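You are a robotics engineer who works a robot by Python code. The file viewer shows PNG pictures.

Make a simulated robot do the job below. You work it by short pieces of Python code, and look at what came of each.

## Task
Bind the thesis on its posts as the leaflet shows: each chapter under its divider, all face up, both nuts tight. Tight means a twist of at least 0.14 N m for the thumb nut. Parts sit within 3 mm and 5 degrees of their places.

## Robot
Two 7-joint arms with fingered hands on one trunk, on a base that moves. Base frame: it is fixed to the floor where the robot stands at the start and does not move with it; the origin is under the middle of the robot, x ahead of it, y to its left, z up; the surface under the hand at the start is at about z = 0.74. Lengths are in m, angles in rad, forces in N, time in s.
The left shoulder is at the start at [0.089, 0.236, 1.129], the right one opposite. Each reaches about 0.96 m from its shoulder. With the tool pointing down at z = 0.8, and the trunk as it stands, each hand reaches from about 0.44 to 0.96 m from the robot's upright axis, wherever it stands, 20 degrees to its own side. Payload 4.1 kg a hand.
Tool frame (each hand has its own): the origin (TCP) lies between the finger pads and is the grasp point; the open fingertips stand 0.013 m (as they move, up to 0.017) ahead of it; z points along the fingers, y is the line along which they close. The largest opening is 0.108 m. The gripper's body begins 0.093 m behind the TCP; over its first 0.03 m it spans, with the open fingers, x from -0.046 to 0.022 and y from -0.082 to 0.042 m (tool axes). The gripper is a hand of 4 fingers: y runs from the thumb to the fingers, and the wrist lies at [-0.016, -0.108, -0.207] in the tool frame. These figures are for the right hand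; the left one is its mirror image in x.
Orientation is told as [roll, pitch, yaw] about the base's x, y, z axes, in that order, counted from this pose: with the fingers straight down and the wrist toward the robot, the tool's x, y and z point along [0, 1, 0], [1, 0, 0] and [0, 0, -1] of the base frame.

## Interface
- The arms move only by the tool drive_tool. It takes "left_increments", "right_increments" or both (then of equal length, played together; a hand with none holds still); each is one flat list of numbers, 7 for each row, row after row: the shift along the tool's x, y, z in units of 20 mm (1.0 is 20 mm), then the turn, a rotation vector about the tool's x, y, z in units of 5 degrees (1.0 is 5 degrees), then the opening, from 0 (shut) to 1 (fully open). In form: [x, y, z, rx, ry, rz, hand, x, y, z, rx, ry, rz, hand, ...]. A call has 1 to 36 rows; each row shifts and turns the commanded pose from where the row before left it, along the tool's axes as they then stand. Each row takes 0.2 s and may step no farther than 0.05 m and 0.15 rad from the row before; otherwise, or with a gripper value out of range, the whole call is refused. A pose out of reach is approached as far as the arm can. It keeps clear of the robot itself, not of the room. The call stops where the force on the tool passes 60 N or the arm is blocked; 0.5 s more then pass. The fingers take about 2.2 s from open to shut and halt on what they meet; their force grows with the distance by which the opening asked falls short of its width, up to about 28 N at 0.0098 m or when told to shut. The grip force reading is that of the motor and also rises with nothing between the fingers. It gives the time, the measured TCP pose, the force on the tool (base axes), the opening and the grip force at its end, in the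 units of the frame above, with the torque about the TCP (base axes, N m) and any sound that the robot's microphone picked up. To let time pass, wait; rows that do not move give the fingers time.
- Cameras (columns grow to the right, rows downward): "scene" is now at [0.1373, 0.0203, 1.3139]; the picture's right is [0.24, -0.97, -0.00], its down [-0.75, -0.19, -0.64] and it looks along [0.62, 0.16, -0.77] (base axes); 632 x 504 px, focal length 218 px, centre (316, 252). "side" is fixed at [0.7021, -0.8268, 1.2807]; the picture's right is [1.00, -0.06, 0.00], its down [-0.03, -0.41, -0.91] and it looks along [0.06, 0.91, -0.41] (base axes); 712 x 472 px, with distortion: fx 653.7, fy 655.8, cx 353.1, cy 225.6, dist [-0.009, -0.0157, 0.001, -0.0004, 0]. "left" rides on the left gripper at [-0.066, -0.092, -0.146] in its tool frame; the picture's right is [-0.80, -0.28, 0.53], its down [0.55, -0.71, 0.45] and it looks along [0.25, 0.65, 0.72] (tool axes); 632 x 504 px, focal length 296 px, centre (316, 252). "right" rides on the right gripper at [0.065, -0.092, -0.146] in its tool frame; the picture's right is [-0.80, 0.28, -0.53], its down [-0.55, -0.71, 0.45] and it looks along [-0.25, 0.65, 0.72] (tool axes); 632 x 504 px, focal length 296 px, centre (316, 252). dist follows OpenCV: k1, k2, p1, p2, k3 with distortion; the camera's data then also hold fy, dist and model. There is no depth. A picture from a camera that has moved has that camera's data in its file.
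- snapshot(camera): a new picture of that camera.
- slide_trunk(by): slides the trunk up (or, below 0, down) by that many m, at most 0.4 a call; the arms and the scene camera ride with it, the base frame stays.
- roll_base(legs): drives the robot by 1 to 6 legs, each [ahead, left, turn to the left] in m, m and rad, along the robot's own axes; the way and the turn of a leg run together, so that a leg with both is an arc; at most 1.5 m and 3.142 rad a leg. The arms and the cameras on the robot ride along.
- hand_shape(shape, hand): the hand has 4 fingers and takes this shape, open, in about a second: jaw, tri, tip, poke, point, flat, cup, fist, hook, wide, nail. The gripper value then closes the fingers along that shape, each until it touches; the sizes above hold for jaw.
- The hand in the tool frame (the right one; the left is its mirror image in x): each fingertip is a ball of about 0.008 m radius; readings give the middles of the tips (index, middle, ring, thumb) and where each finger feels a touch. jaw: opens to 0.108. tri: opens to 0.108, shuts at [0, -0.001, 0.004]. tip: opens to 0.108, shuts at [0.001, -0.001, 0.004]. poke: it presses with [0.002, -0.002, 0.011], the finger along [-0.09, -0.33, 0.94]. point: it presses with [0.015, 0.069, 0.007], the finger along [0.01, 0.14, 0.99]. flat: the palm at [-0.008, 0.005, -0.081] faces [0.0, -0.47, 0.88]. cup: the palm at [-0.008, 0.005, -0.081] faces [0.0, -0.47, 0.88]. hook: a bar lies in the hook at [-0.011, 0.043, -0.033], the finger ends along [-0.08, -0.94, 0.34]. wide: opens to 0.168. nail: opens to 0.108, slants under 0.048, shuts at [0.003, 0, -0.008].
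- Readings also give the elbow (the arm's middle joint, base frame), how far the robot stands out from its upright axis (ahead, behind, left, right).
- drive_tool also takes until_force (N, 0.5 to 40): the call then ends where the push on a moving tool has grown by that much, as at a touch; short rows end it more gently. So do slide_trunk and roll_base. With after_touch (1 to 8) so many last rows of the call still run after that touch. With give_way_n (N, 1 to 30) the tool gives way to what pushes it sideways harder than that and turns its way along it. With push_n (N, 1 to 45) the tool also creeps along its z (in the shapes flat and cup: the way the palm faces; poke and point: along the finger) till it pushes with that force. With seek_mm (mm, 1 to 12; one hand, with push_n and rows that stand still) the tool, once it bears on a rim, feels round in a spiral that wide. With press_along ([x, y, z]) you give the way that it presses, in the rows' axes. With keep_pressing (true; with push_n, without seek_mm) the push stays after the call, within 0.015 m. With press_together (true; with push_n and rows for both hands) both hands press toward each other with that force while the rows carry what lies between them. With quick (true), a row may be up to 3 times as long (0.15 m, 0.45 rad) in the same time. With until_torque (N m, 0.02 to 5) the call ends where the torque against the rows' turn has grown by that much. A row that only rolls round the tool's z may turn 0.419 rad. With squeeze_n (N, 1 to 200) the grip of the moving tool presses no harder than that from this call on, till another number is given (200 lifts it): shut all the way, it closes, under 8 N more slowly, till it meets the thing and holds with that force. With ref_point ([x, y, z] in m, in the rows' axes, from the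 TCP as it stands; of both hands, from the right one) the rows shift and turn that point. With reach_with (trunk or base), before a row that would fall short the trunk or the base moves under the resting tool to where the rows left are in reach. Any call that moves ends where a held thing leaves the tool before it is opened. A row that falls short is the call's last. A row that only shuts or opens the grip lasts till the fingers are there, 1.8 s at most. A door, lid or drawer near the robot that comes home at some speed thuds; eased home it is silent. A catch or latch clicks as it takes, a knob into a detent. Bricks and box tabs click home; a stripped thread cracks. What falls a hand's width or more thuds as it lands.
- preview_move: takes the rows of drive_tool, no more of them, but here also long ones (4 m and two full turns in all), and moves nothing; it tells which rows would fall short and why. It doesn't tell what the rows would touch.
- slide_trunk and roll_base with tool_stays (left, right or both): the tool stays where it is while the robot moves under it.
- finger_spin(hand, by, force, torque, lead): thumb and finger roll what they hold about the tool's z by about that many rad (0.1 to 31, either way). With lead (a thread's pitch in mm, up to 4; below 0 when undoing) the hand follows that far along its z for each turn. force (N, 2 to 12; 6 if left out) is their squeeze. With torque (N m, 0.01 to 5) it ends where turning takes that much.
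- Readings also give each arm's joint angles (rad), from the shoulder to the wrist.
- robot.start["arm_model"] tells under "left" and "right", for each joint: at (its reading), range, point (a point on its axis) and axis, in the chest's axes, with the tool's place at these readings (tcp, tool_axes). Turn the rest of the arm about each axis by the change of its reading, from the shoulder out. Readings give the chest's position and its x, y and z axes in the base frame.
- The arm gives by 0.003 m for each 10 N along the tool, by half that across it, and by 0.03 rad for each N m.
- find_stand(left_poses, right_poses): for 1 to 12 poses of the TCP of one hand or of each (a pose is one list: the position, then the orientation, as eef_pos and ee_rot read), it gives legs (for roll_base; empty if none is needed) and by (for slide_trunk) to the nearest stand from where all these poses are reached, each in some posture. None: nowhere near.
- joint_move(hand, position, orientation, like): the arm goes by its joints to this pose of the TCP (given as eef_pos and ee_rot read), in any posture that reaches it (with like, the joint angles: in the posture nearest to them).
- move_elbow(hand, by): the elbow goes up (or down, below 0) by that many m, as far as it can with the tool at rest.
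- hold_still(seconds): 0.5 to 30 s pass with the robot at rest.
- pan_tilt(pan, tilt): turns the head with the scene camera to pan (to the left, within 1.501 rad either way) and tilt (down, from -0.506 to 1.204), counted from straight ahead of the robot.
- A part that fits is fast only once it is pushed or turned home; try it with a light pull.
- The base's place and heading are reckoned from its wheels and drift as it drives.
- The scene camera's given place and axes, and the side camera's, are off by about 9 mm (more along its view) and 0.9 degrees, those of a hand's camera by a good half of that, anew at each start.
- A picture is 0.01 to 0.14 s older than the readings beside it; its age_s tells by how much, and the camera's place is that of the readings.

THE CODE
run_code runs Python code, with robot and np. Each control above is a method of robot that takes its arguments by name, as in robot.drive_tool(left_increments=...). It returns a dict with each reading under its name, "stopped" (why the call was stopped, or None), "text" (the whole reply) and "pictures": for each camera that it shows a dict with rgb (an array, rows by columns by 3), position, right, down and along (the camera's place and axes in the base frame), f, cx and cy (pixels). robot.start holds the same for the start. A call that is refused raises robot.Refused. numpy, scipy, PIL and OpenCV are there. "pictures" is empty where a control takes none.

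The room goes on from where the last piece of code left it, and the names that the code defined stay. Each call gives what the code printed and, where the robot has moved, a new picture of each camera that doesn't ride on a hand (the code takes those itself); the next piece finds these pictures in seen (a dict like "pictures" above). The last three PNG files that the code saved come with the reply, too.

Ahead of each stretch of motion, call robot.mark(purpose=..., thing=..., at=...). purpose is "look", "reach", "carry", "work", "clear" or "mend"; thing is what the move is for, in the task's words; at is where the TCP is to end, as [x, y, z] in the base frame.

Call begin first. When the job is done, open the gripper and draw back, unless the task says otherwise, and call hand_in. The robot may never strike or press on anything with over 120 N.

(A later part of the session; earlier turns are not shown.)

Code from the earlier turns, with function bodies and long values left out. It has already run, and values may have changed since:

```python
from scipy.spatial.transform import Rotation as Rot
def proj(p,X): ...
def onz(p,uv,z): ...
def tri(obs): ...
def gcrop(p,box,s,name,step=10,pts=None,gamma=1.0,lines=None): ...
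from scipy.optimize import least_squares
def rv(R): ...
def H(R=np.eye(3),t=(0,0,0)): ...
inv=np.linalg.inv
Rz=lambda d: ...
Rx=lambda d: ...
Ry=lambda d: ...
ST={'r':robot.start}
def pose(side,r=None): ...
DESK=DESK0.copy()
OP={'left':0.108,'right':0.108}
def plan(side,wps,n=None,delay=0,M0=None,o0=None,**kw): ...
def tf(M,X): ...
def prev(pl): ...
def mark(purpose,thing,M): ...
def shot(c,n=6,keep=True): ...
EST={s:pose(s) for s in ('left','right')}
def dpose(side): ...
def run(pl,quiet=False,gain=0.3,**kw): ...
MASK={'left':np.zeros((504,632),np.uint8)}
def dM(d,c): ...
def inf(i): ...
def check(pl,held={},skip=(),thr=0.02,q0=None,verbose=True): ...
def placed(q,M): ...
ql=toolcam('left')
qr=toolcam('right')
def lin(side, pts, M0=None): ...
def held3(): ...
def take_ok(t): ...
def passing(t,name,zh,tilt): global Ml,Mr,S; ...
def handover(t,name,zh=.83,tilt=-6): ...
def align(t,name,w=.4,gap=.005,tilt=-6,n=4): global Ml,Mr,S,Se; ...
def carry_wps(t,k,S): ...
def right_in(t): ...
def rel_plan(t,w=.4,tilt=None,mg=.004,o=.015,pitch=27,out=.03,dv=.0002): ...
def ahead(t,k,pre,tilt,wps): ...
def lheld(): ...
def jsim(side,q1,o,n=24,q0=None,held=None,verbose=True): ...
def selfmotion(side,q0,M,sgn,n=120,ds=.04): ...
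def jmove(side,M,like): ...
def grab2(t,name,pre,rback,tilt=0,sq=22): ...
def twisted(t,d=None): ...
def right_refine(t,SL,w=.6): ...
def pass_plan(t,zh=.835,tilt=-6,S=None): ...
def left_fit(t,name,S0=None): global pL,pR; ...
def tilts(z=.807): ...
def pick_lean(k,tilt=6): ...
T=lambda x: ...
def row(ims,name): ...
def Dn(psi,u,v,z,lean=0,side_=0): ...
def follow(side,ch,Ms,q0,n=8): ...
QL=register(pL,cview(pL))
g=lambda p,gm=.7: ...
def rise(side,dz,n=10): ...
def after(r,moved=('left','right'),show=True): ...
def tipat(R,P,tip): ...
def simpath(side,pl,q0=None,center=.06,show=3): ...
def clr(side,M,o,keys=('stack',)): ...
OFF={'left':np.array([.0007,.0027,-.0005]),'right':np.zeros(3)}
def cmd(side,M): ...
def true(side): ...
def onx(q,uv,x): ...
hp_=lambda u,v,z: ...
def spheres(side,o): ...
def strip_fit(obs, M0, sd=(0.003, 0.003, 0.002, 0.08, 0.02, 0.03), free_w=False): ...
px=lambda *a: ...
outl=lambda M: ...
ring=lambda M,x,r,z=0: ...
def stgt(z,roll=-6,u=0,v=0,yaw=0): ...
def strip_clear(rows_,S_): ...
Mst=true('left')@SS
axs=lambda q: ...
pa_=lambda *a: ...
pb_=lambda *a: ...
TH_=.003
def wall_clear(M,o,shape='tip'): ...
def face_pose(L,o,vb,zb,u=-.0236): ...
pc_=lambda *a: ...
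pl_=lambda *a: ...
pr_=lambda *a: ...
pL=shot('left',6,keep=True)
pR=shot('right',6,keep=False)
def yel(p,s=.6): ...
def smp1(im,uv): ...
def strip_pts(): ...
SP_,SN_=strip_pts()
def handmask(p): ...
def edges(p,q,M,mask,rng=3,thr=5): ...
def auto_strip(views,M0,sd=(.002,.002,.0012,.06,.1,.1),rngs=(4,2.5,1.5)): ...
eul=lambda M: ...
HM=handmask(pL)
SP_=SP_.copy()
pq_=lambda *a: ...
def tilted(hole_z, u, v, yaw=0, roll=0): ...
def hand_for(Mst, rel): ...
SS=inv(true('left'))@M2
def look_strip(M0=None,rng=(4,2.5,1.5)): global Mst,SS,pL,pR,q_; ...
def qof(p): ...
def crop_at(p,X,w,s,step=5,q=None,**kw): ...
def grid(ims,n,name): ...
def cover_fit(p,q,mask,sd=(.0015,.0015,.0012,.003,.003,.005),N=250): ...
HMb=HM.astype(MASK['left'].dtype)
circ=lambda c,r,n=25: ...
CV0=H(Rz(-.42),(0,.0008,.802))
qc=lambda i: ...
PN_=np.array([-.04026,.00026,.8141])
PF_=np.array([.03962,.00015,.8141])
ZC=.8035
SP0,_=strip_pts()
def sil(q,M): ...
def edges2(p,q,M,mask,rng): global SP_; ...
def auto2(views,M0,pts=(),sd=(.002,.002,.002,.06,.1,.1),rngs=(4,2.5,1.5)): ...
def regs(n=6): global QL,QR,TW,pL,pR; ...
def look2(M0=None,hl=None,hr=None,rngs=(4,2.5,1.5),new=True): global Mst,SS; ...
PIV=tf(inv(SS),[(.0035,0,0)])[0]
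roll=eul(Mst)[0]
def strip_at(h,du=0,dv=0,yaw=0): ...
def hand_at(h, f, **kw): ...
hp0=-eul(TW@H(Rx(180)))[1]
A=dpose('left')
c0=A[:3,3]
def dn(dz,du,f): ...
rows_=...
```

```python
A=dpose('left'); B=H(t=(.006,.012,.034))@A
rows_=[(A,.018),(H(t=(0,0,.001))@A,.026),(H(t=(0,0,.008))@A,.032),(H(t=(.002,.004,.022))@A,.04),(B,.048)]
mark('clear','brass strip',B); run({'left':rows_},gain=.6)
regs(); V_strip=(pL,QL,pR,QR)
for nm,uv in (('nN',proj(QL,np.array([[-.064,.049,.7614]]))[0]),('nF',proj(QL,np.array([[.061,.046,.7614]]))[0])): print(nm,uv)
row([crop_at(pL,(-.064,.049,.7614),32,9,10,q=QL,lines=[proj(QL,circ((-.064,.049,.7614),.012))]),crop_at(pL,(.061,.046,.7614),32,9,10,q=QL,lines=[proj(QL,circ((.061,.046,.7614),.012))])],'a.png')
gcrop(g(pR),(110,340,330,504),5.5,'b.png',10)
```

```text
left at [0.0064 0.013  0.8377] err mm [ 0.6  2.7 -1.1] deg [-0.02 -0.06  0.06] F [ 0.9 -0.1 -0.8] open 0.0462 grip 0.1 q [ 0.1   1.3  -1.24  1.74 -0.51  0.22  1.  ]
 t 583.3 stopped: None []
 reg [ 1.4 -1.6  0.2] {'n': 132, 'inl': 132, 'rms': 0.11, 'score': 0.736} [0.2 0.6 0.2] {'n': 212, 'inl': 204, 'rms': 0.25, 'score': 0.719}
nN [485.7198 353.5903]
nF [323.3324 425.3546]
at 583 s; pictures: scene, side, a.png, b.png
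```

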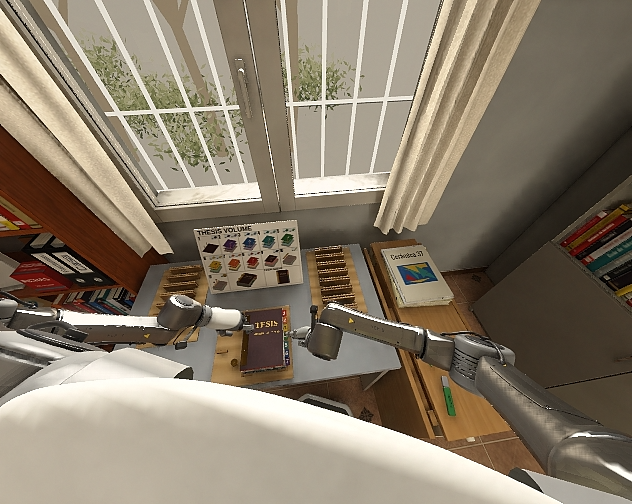

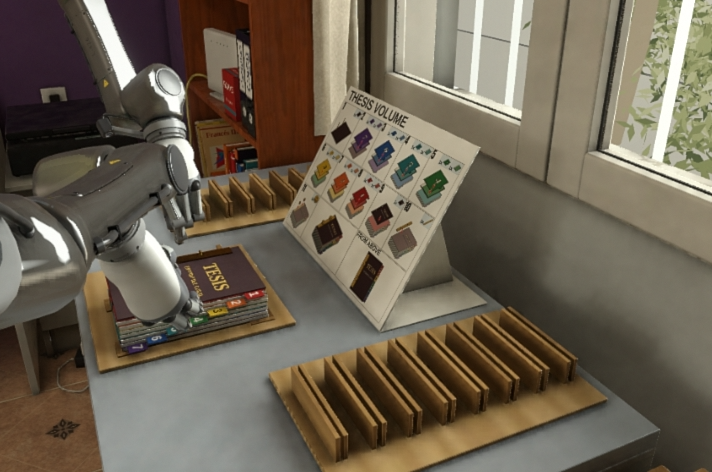

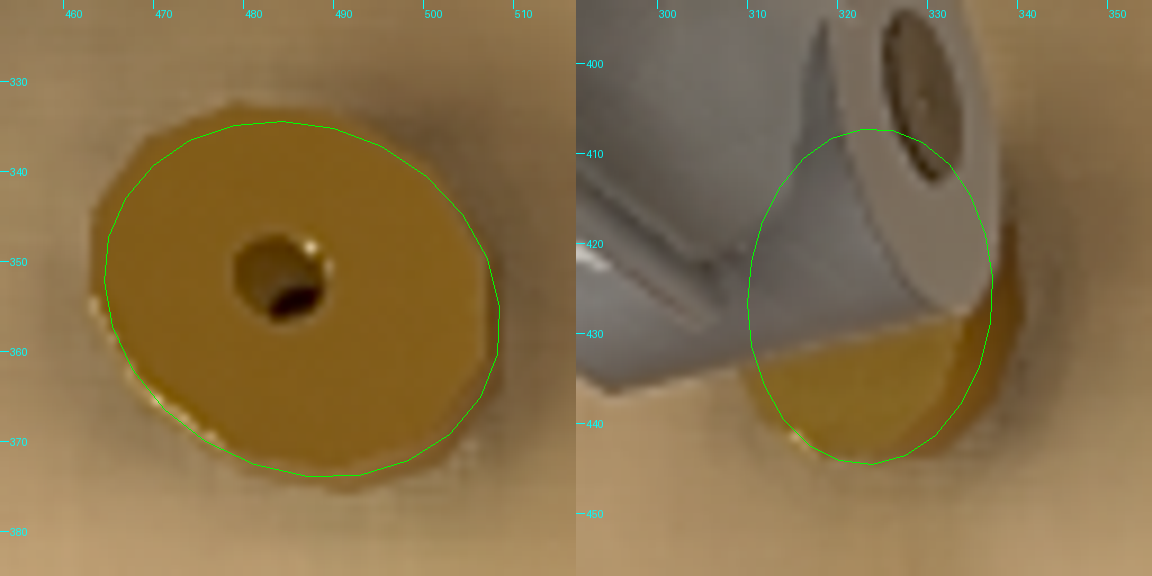

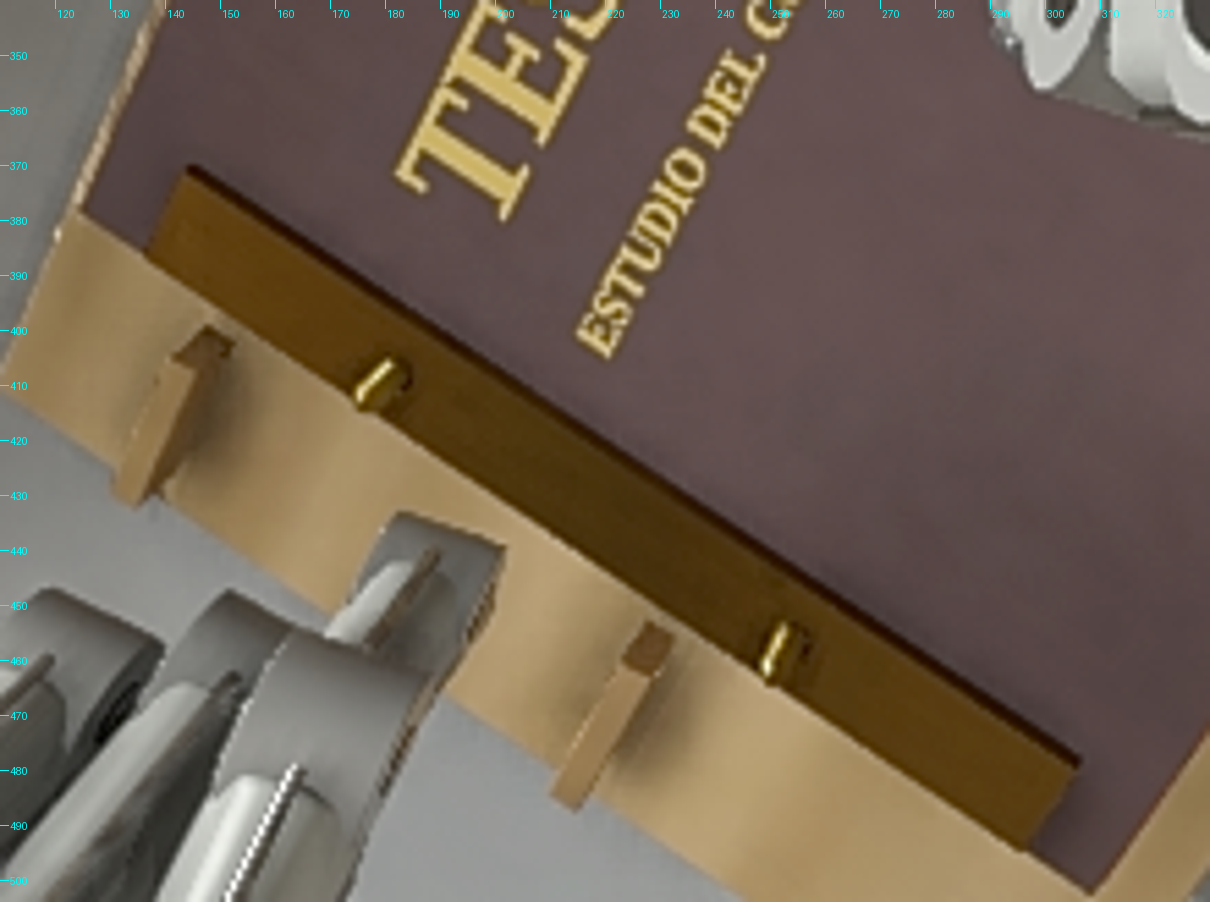

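```python
nN=onz(QL,np.array([484.0,351.8]),.7614); nF=onz(QL,np.array([321.5,425.]),.7614); print(nN,nF)
EST['left']=pose('left'); OFF['left']=np.array([.001,.0005,.0005])
def nut_pose(n,psi,dz=0): return tipat(Dn(psi,0,0,0)[:3,:3],(n[0],n[1],.7575+dz),(-.0003,-.0005,.0035))
HV=nut_pose(nF,2,.018)
mark('reach','far thumb nut',HV)
r=robot.hand_shape(shape='tip',hand='left'); after(r,(),show=False); OP['left']=.108
W=[(cmd('left',Dn(-35,.04,.042,.842)),.065),(cmd('left',nut_pose(nF+[0,.004,0],0,.06)),.04),(cmd('left',HV),.036,1.8)]
pl={'left':plan('left',W)}; check(pl,thr=.025); simpath('left',pl['left'],show=5)
if 'every row is in reach' in prev(pl):
    run(pl,gain=.6)
    ft=np.array(ST['r']['left_fingertips']); print(ft,tf(true('left'),ft[[0,3]]))
    pL=shot('left',6,keep=True); q_=placed(ql,true('left'))
    gcrop(g(pL),(260,240,400,400),6,'a.png',10,lines=[proj(q_,circ(nF,.012))],pts=proj(ql,ft[[0,3]]))
```

```text
[-0.0638  0.0477  0.7614] [0.0625 0.0452 0.7614]
 rows 16 near: {'left desk': (24, 15), 'left board': (18, 15), 'left stack': (20, 15), 'left post1': (18, 4)} [('left', 'margin 0.59 err 0.0000')]
    0 [ 0.08  1.29 -1.23  1.74 -0.5   0.21  1.01] dq 0.02 mg 0.78 err 0.000 [-0.1   0.33  1.29]
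    5 [-0.21  1.22 -0.93  1.87 -0.35 -0.22  1.19] dq 0.10 mg 0.65 err 0.000 [-0.17  0.34  1.26]
    10 [-0.31  1.01 -0.75  1.92 -0.31 -0.71  1.45] dq 0.10 mg 0.60 err 0.000 [-0.22  0.32  1.2 ]
    15 [-0.29  0.81 -0.72  1.76 -0.36 -0.84  1.57] dq 0.01 mg 0.76 err 0.000 [-0.24  0.28  1.15]
 preview: ['every row is in reach']
   left at [0.0608 0.042  0.7787] err mm [-1.1 -3.1  0.2] deg [-0.05 -0.12  0.22] F [-1.3 -0.5  0.4] open 0.0359 grip 0.1 q [-0.3   0.8  -0.71  1.76 -0.37 -0.84  1.57]
 t 588.2 stopped: None []
[[ 0.0002  0.0247  0.0042]
 [ 0.0088 -0.0033 -0.0511]
 [ 0.0266 -0.0071 -0.0603]
 [ 0.0025 -0.0259  0.0026]] [[0.087  0.0448 0.7749]
 [0.0363 0.0452 0.7765]]
at 588 s; pictures: scene, side, a.png
```

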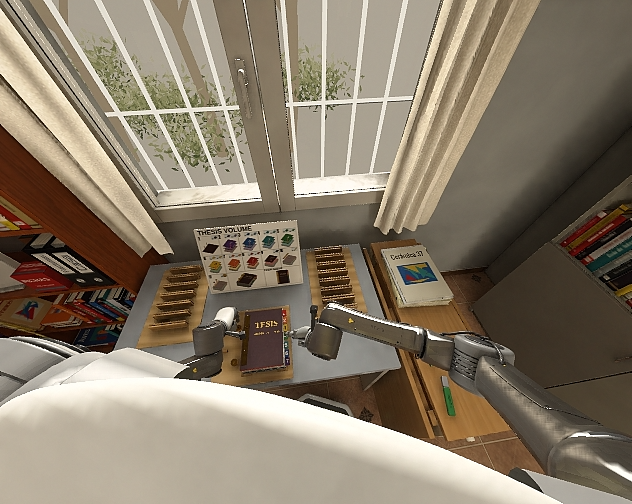

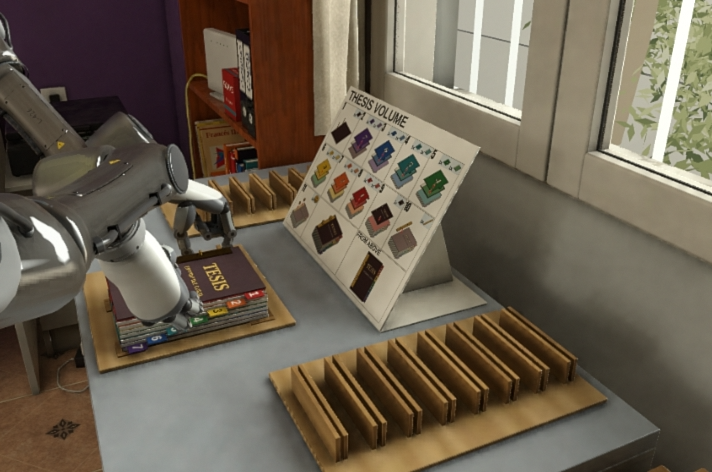

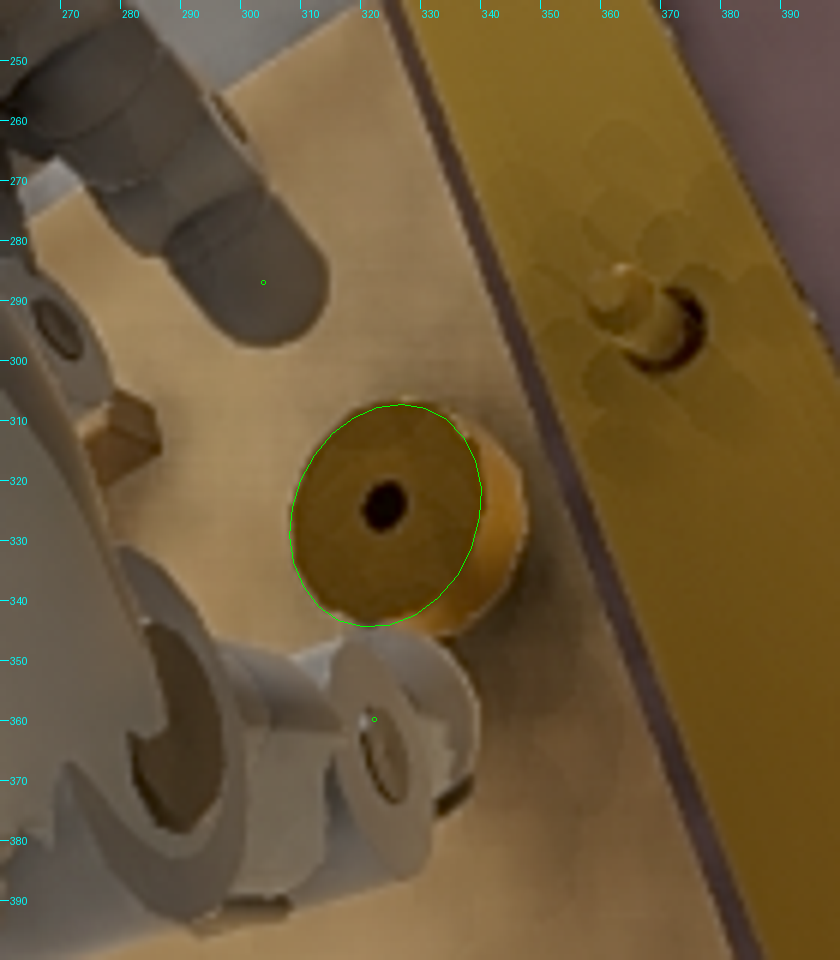

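```python
def grab_nut(uv,name,sq=6):
    n=onz(q_,np.array(uv),.7614); T_=true('left'); mid=tf(T_,[(.0003,-.0006,.0035)])[0]; d=np.r_[n[:2],.7578]-mid; print('nut',n,'move',d)
    A=dpose('left'); B=H(t=(d[0],d[1],d[2]*.4))@A; C=H(t=d)@A
    mark('reach',name,C); run({'left':lin('left',[(B,.036,2),(C,.033,3)])+[(C,0),(C,0)]},squeeze_n=sq,gain=.6)
    ft=np.array(ST['r']['left_fingertips']); print(ft)
grab_nut((324.0,324.2),'far thumb nut')
pL=shot('left',6,keep=True); q_=placed(ql,true('left'))
gcrop(g(pL),(260,240,400,400),6,'a.png',10,lines=[proj(q_,circ(nF,.012))])
```

```text
nut [0.0632 0.0449 0.7614] move [ 0.0015  0.0009 -0.0178]
   left at [0.064  0.0433 0.7623] err mm [ 1.3 -0.8  1.5] deg [-0.02 -0.05  0.09] F [0.  0.9 0.5] open 0.0183 grip 6.1 q [-0.29  0.77 -0.71  1.69 -0.39 -0.79  1.58]
 t 591.3 stopped: None ['left_mean force: [0.13, 0.8, 1.12]', 'left_touch: [[-0.0005, 0.0135, 0.0068], -, -, [0.0002, -0.0127, 0.0022]]', 'right_mean force: [0.07, 0.11, 0.25]']
[[-0.0005  0.0166  0.0044]
 [ 0.0089 -0.005  -0.0582]
 [ 0.0273 -0.0062 -0.0658]
 [ 0.0014 -0.0182  0.0027]]
at 591 s; pictures: scene, side, a.png
```

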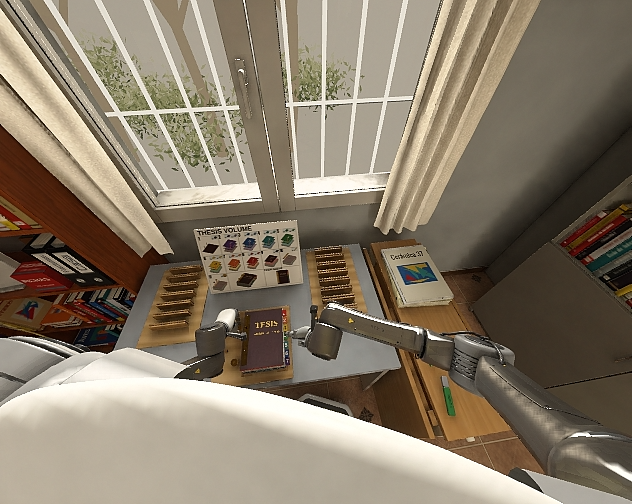

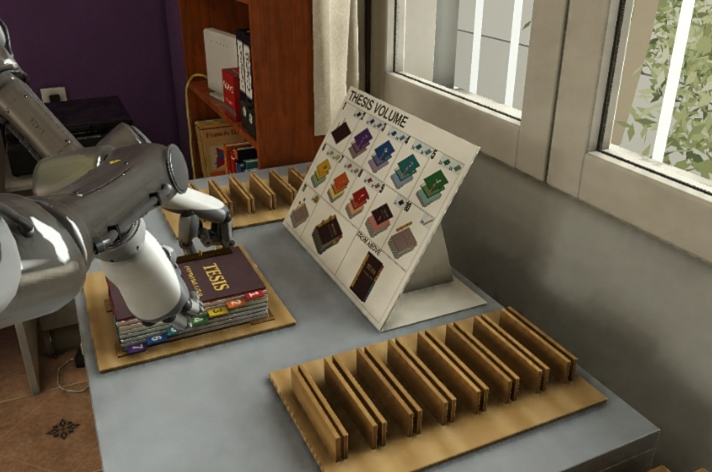

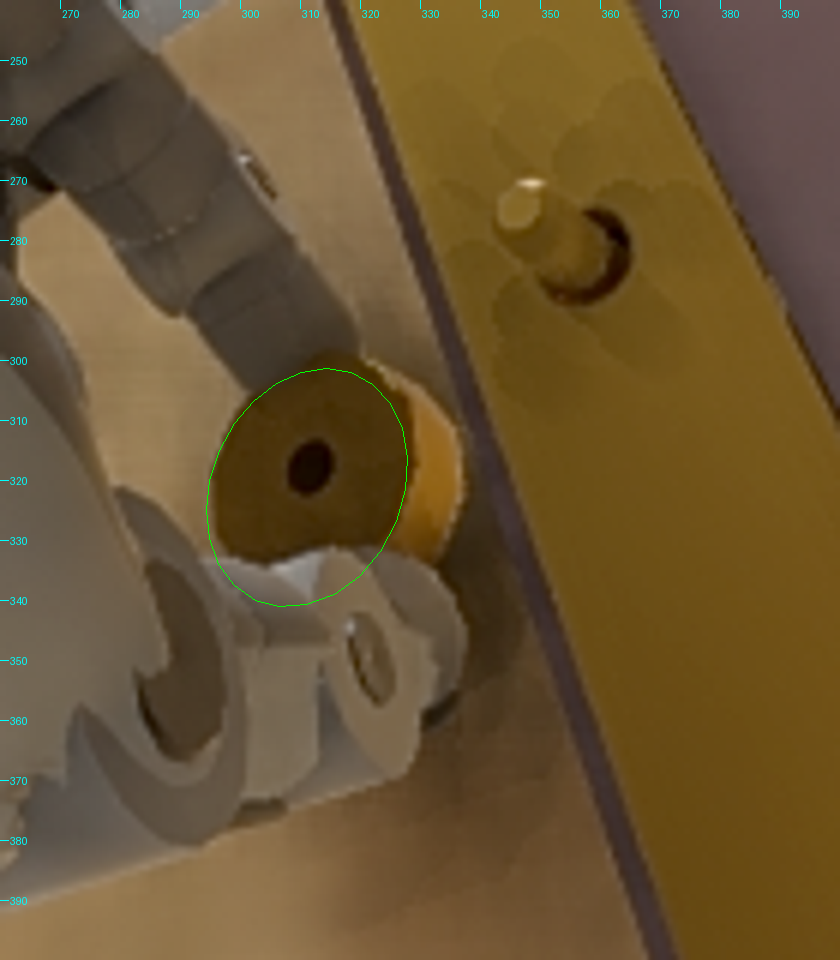

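```python
def onzt(q,uv,z): return onz(q,np.array(uv,float),z)
zt=true('left')[2,3]-.7614; NT=onzt(ql,(311.7,317.7),zt); print('nut top centre in tool frame',NT)
NH=.0142
def over_post(P,psi,gap,NT): return tipat(Dn(psi,0,0,0)[:3,:3],P+[0,0,gap+NH],NT)
def carry_nut(P,psi,name):
    A=dpose('left'); G=cmd('left',over_post(P,psi,.005,NT)); up=A.copy(); up[2,3]=G[2,3]+.002; up[1,3]+=.002
    W=[(H(t=(0,.001,.015))@A,0,2),(up,0),(H(t=(0,.002,.008))@G,0),(G,0,3)]
    pl={'left':plan('left',W,step=.03)}; check(pl,thr=.02)
    X=np.array([tf(H(t=OFF['left'])@M,[NT+[0,0,NH]])[0] for M,o in pl['left']]); print(X.round(3).tolist())
    if 'every row is in reach' in prev(pl): mark('carry',name,G); run(pl,gain=.6)
carry_nut(PF_,-15,'far thumb nut onto its post')
regs(); NW=tf(TW,[NT])[0]; print(NW,(NW-PF_)*1000)
def nutlines(q,c,R_=np.eye(3),P=None):
    L=[proj(q,c+circ((0,0,z),r)@R_.T) for z,r in ((0,.0122),(0,.00275),(-.010,.0122))]
    if P is not None: L+=[proj(q,circ(P,.0025)),proj(q,np.array([P-[0,0,.0076],P]))]
    return L
row([crop_at(pL,NW-[0,0,.008],36,9,10,q=QL,lines=nutlines(QL,NW,P=PF_)),crop_at(pR,NW-[0,0,.01],27,12,10,q=QR,lines=nutlines(QR,NW,P=PF_))],'a.png')
row([crop_at(pL,NW-[0,0,.008],36,9,10,q=QL),crop_at(pR,NW-[0,0,.01],27,12,10,q=QR)],'b.png')
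```

```text
nut top centre in tool frame [-0.     -0.0006  0.0008]
 rows 9 near: {'left desk': (10, 0), 'left board': (4, 0), 'left stack': (16, 0), 'left post1': (6, 8)} [('left', 'margin 0.53 err 0.0000')]
[[0.064, 0.044, 0.75], [0.064, 0.045, 0.762], [0.064, 0.045, 0.785], [0.063, 0.044, 0.81], [0.057, 0.033, 0.822], [0.048, 0.016, 0.825], [0.041, 0.004, 0.824], [0.04, 0.0, 0.82], [0.04, 0.0, 0.819]]
 preview: ['every row is in reach']
   left at [ 0.0381 -0.0021  0.8332] err mm [-1.1 -1.6 -0.4] deg [-0.12  0.21 -0.09] F [-0.2  0.4 -0.8] open 0.0181 grip 6.2 q [-0.28  0.95 -0.81  1.97 -0.32 -0.82  1.4 ]
 t 593.4 stopped: None ['left_touch: [[0.0006, 0.0107, 0.0059], -, -, [0.0004, -0.0119, 0.0026]]']
 reg [-0.1  2.4  0. ] {'n': 118, 'inl': 115, 'rms': 0.14, 'score': 0.716} [0.8 0.6 0.3] {'n': 212, 'inl': 209, 'rms': 0.24, 'score': 0.709}
[0.0388 0.0016 0.8331] [-0.7802  1.4127 18.9845]
at 593 s; pictures: scene, side, a.png, b.png
```

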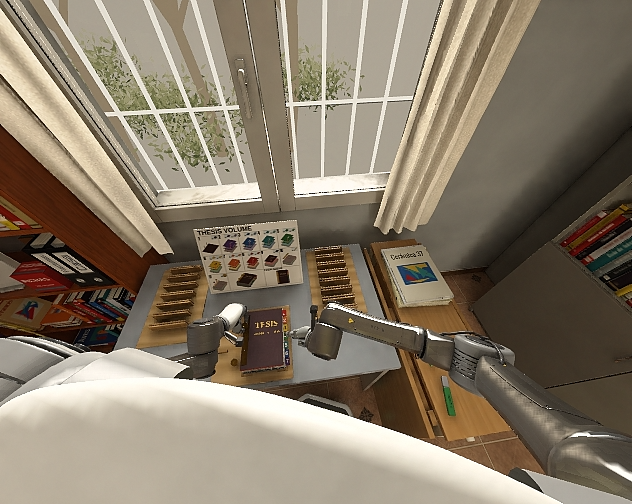

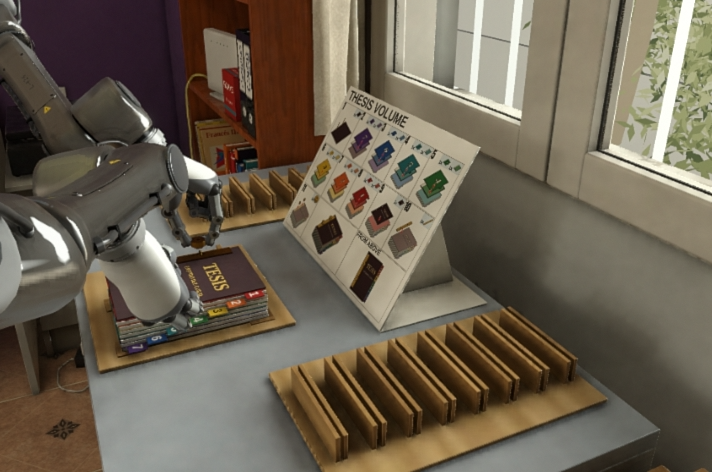

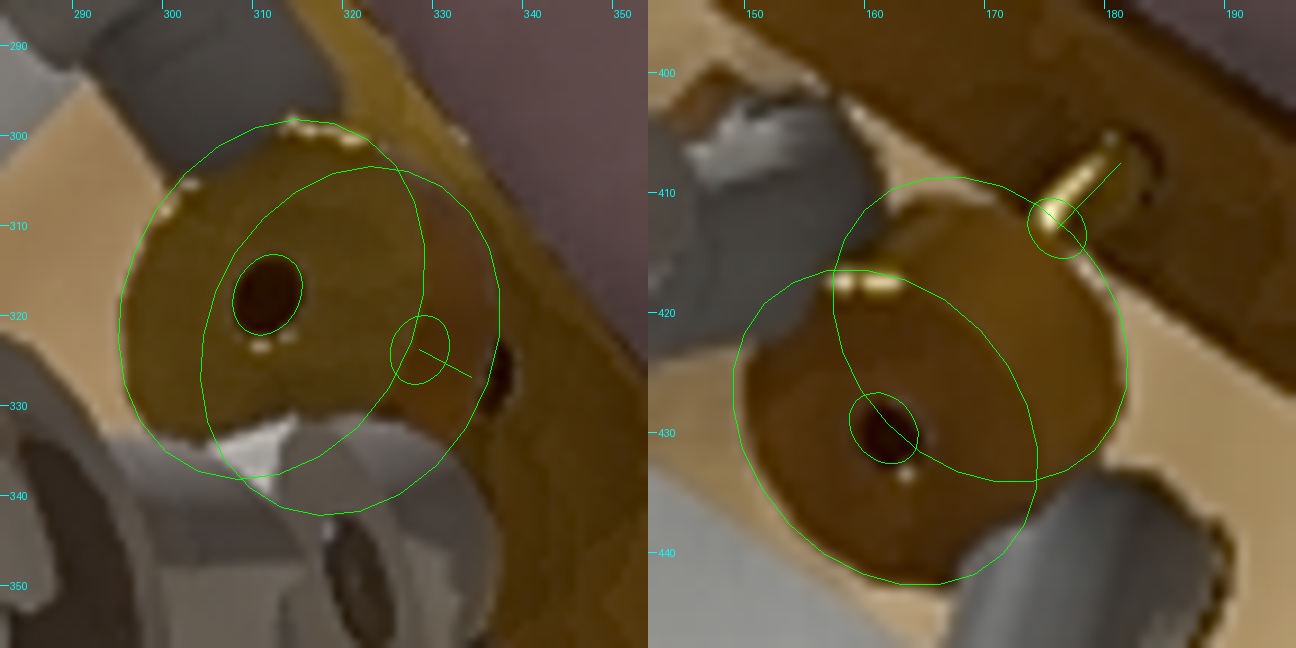

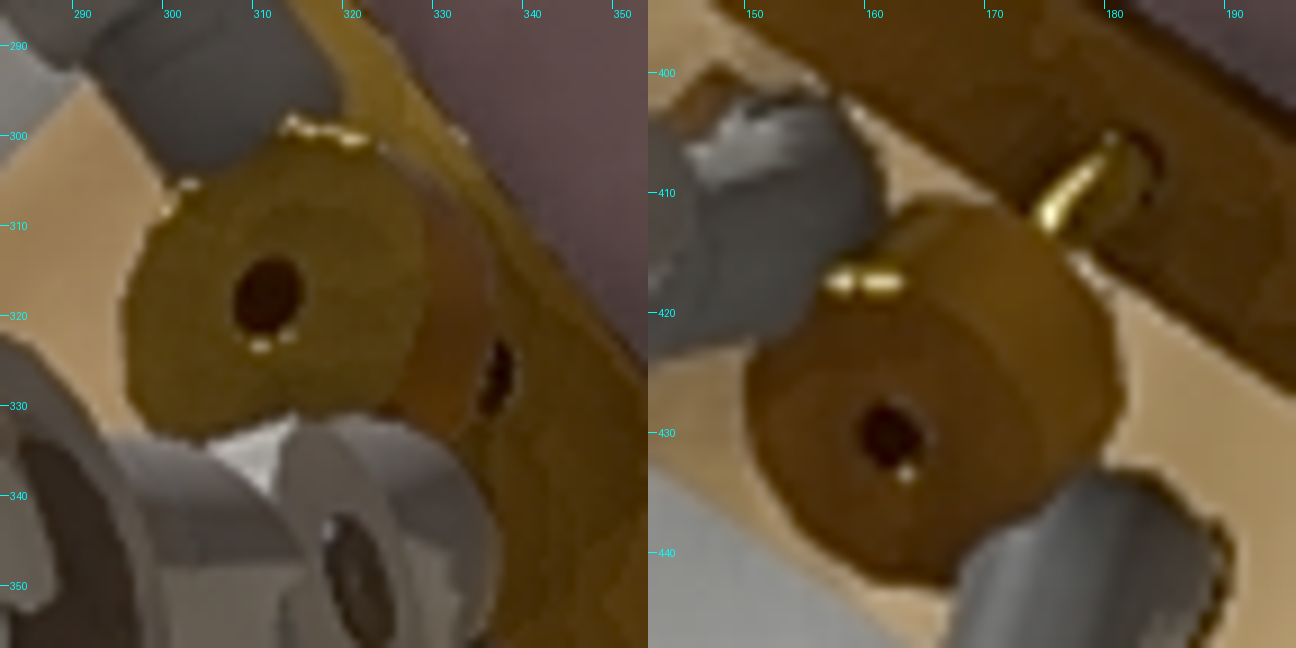

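```python
NW,res=tri([(QL,np.array([311.8,318.0])),(QR,np.array([162.2,430.4]))]); print(NW,res,(NW-PF_)*1000)
def seat_nut(P,NW,name,depth=.0085):
    A=dpose('left'); d=P[:2]-NW[:2]; c0=A[:3,3]
    lev=rv(Dn(np.degrees(np.arctan2(TW[1,1],TW[0,1])),0,0,0)[:3,:3]@TW[:3,:3].T); print('level',np.degrees(lev).round(2),'shift',d*1000)
    B=H(t=(d[0],d[1],-.0015))@H(t=c0)@H(Rot.from_rotvec(lev).as_matrix())@H(t=-c0)@A; C=H(t=(0,0,-.0012))@B
    mark('carry',name,C); run({'left':lin('left',[(B,0,2),(C,0,1)])},gain=.3)
def see_nut(P,zc=None,n=6):
    regs(n); c_=tf(TW,[NT])[0] if zc is None else np.r_[P[:2],zc]; print(' nut by the hand',((c_-P)*1000).round(1))
    row([crop_at(pL,c_-[0,0,.008],36,9,10,q=QL,lines=nutlines(QL,c_,P=P)),crop_at(pR,c_-[0,0,.008],27,12,10,q=QR,lines=nutlines(QR,c_,P=P))],'a.png')
    row([crop_at(pL,c_-[0,0,.008],36,9,10,q=QL),crop_at(pR,c_-[0,0,.008],27,12,10,q=QR)],'b.png')
NT=tf(inv(TW),[NW])[0]; print(NT)
seat_nut(PF_,NW,'far thumb nut onto its post'); see_nut(PF_)
```

```text
[0.0381 0.0014 0.8336] [array([0.2, 0.1]), array([-0.2,  0. ])] [-1.5014  1.2516 19.4673]
[-0.0004 -0.0013  0.0003]
level [ 0.14 -0.09 -0.  ] shift [ 1.5014 -1.2516]
   left at [ 0.0405 -0.0028  0.8301] err mm [ 0.5 -0.1 -0.6] deg [ 0.26  0.29 -0.04] F [-0.7 -1.1 -0.9] open 0.0181 grip 6.0 q [-0.27  0.94 -0.81  1.96 -0.32 -0.82  1.39]
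 t 594.4 stopped: None ['left_touch: [[0.0002, 0.0103, 0.0047], -, -, [-0.0004, -0.0111, 0.0033]]']
 reg [0.4 2.6 0.1] {'n': 111, 'inl': 109, 'rms': 0.17, 'score': 0.715} [0.9 0.7 0.4] {'n': 208, 'inl': 204, 'rms': 0.25, 'score': 0.699}
 nut by the hand [ 0.6  0.2 16.6]
at 594 s; pictures: scene, side, a.png, b.png
```

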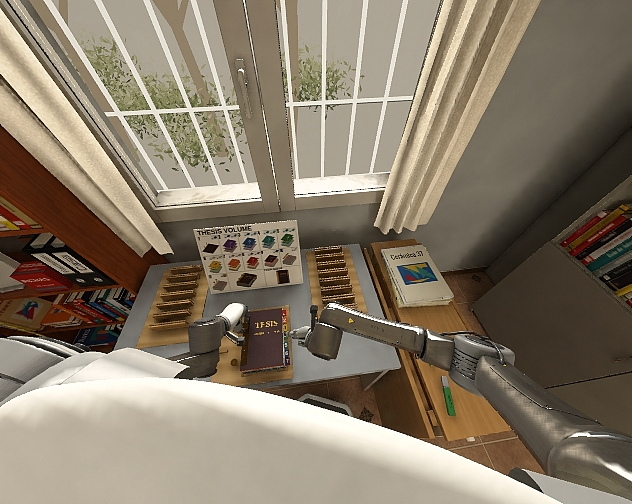

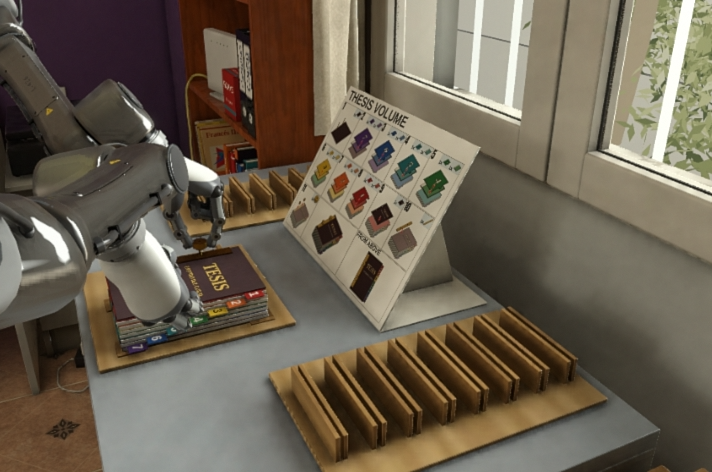

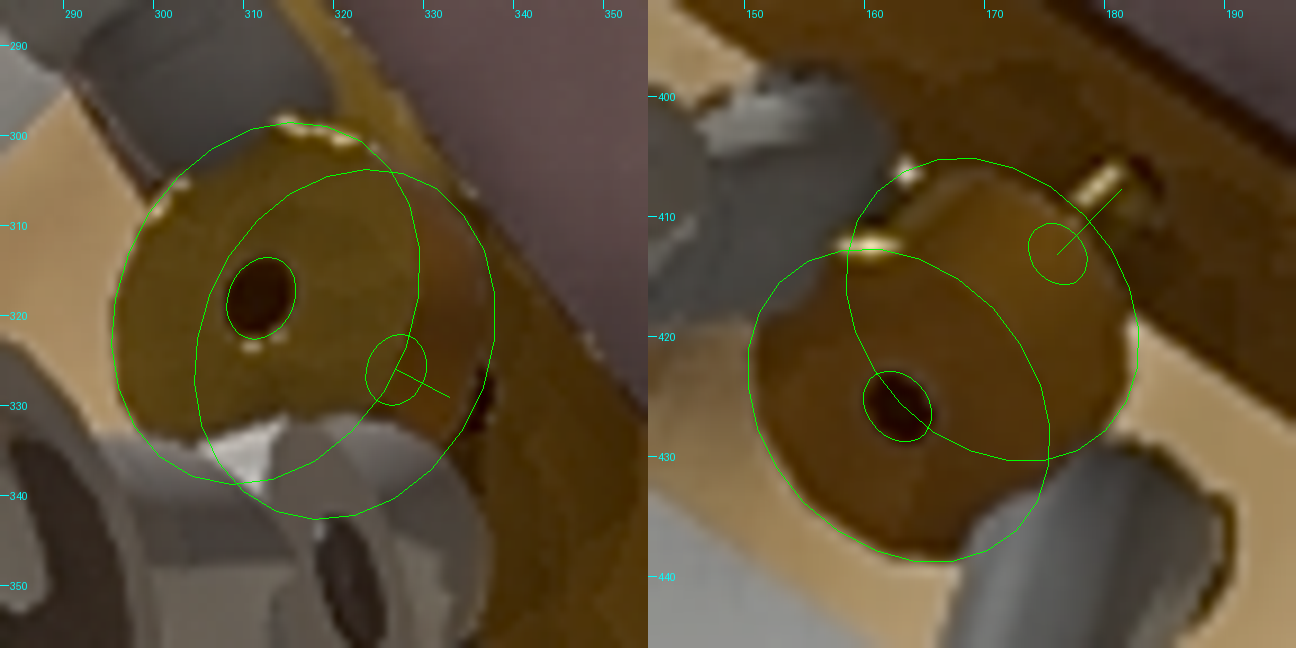

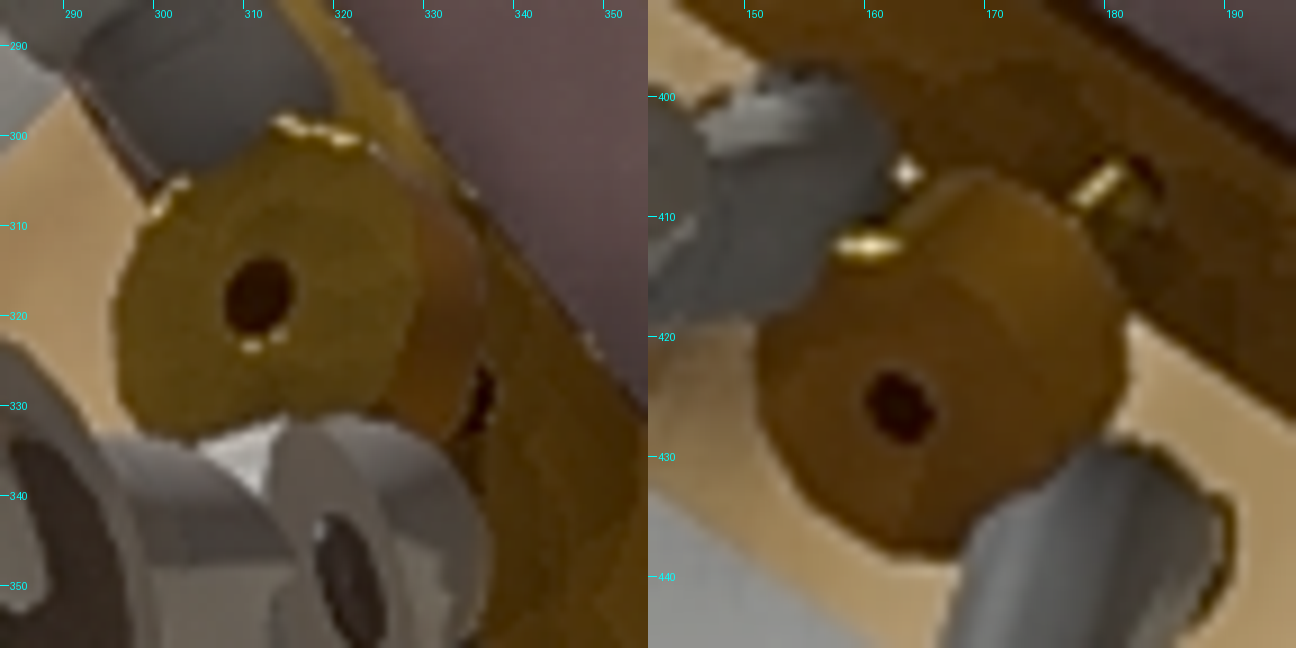

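```python
print(OP, OFF)
print(true('left'), pose('left'))
```

```text
{'left': 0.0, 'right': 0.022} {'left': array([0.001 , 0.0005, 0.0005]), 'right': array([0., 0., 0.])}
[[ 0.2599  0.9656 -0.0021  0.0412]
 [ 0.9656 -0.2599  0.0025 -0.0022]
 [ 0.0019 -0.0027 -1.      0.831 ]
 [ 0.      0.      0.      1.    ]] [[-0.1117  0.9937 -0.0074  0.5226]
 [ 0.9937  0.1118  0.0032  0.1115]
 [ 0.004  -0.007  -1.      0.8301]
 [ 0.      0.      0.      1.    ]]
at 594 s; pictures: none, as the robot has not moved
```

```python
see_nut(PF_)
print(ST['r']['text'])
```

```text
reg [0.4 2.6 0.1] {'n': 111, 'inl': 109, 'rms': 0.17, 'score': 0.716} [0.9 0.7 0.4] {'n': 209, 'inl': 204, 'rms': 0.25, 'score': 0.699}
 nut by the hand [ 0.6  0.2 16.6]
time_s: 594.4
left_eef_pos: [0.5226, 0.1115, 0.8301]
left_ee_rot: [0.004, 0.007, 0.112]
left_wrist_force: [-0.2, -1.3, -0.9]
left_torque: [-0.01, 0.03, -0.03]
left_opening: 0.0181
left_grasp_force: 6.0
left_shape: tip
left_fingertips: [[-0.0005, 0.0166, 0.0044], [0.0093, -0.0035, -0.0622], [0.027, -0.0056, -0.071], [0.0006, -0.0191, 0.0027]]
left_touch: [[0.0002, 0.0103, 0.0047], -, -, [-0.0004, -0.0111, 0.0033]]
left_joint angles: [-0.267, 0.939, -0.813, 1.965, -0.316, -0.824, 1.393]
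left_elbow: [0.1666, 0.295, 1.1829]
right_eef_pos: [0.5269, -0.0715, 0.8532]
right_ee_rot: [0.555, 0.915, -0.911]
right_wrist_force: [0.2, -0.2, -0.2]
right_torque: [0.0, -0.01, 0.0]
right_opening: 0.0232
right_grasp_force: 0.0
right_shape: tri
right_fingertips: [[0.0094, 0.0196, 0.0034], [-0.0088, 0.0197, 0.0042], [-0.027, -0.0077, -0.0594], [-0.0007, -0.0186, 0.0028]]
right_joint angles: [0.621, 0.278, -1.377, 1.635, -2.712, 1.031, -0.3]
right_elbow: [0.4766, -0.5256, 1.1201]
left joints allow a turn about the tool's z of: [5.76, -2.269]
trunk travel left (down, up): [-0.927, 0.013]
robot x, y, heading: [0.1683, -0.2377, 0.0]
stands out: [0.413, 0.289, 0.62, 0.347]
chest position: [0.1716, -0.2346, 1.4204]
chest axes: [[1.0, -0.0004, -0.0021], [0.0004, 1.0, -0.0016], [0.0021, 0.0016, 1.0]]
head pan, tilt: [0.248, 0.876]
at 594 s; pictures: a.png, b.png
```

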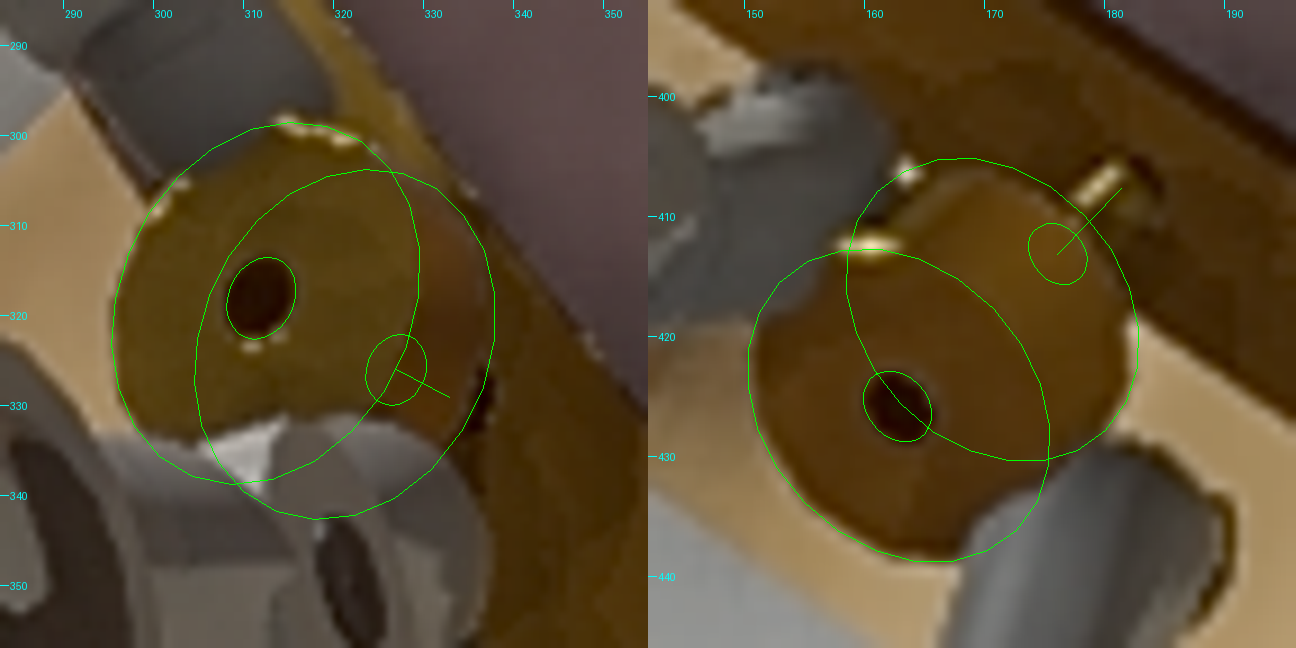

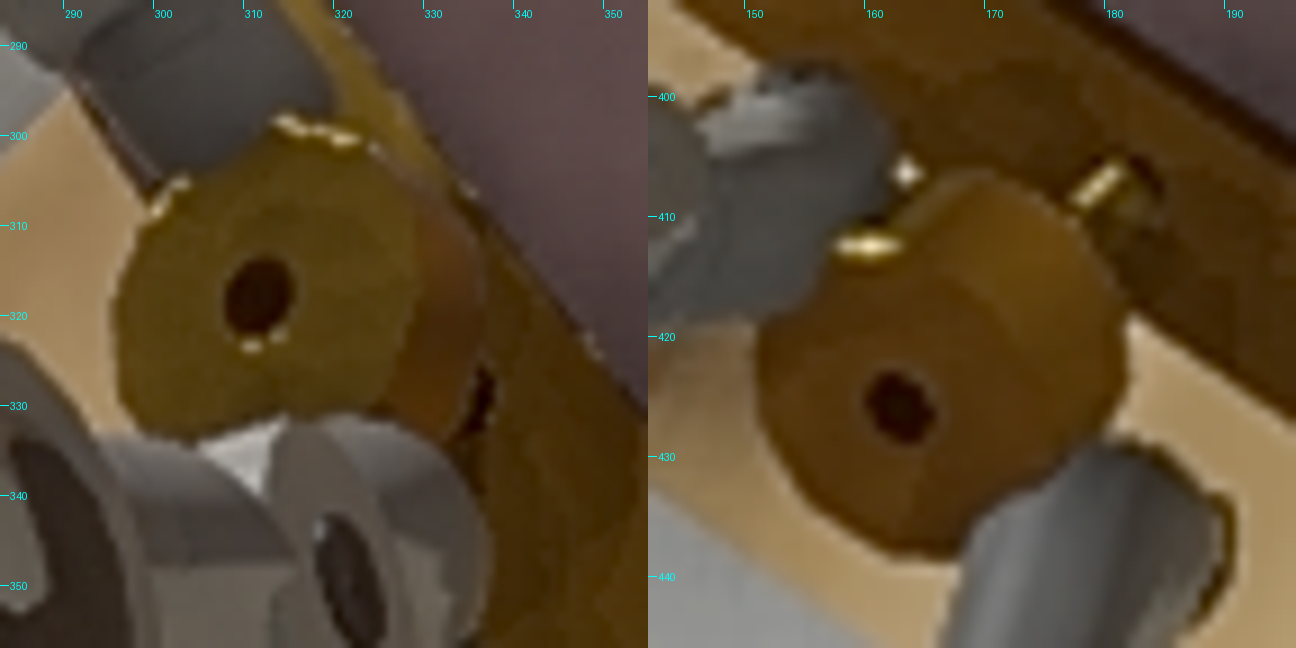

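```python
A=dpose('left'); B=H(t=(-.0005,-.0002,-.0012))@A; C=H(t=(0,0,-.0084))@B
mark('carry','far thumb nut',C)
r=run({'left':lin('left',[(B,0,1),(C,0,11)])},until_force=2.5)
print(r['left_fingertips'],r['left_touch'],r['left_torque'])
see_nut(PF_)
```

```text
left at [ 0.0399 -0.0018  0.8223] err mm [0.2 1.1 1.4] deg [ 0.19  0.03 -0.2 ] F [0.9 0.3 1.6] open 0.0172 grip 6.3 q [-0.26  0.93 -0.82  1.94 -0.33 -0.81  1.4 ]
 t 597.5 stopped: stopped in row 12 (left hand): the force on the tool changed by as much as was asked; the commanded pose now lies on the row's line, as far along as the tool got ['left_touch: [[0.0002, 0.0116, 0.0049], -, -, [-0.0006, -0.0124, 0.0023]]', "stopped in row 12 (left hand): the force on the tool changed by as much as was asked; the commanded pose now lies on the row's line, as far along as the tool got"]
[[-0.0006, 0.0161, 0.0051], [0.0093, -0.0035, -0.0622], [0.027, -0.0056, -0.071], [0.0006, -0.0191, 0.0027]] [[0.0002, 0.0116, 0.0049], None, None, [-0.0006, -0.0124, 0.0023]] [0.03, -0.04, -0.02]
 reg [-0.2  1.1  0.5] {'n': 107, 'inl': 107, 'rms': 0.12, 'score': 0.74} [0.7 0.4 0.1] {'n': 205, 'inl': 194, 'rms': 0.28, 'score': 0.702}
 nut by the hand [-0.3 -0.4  8.9]
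at 597 s; pictures: scene, side, a.png, b.png
```

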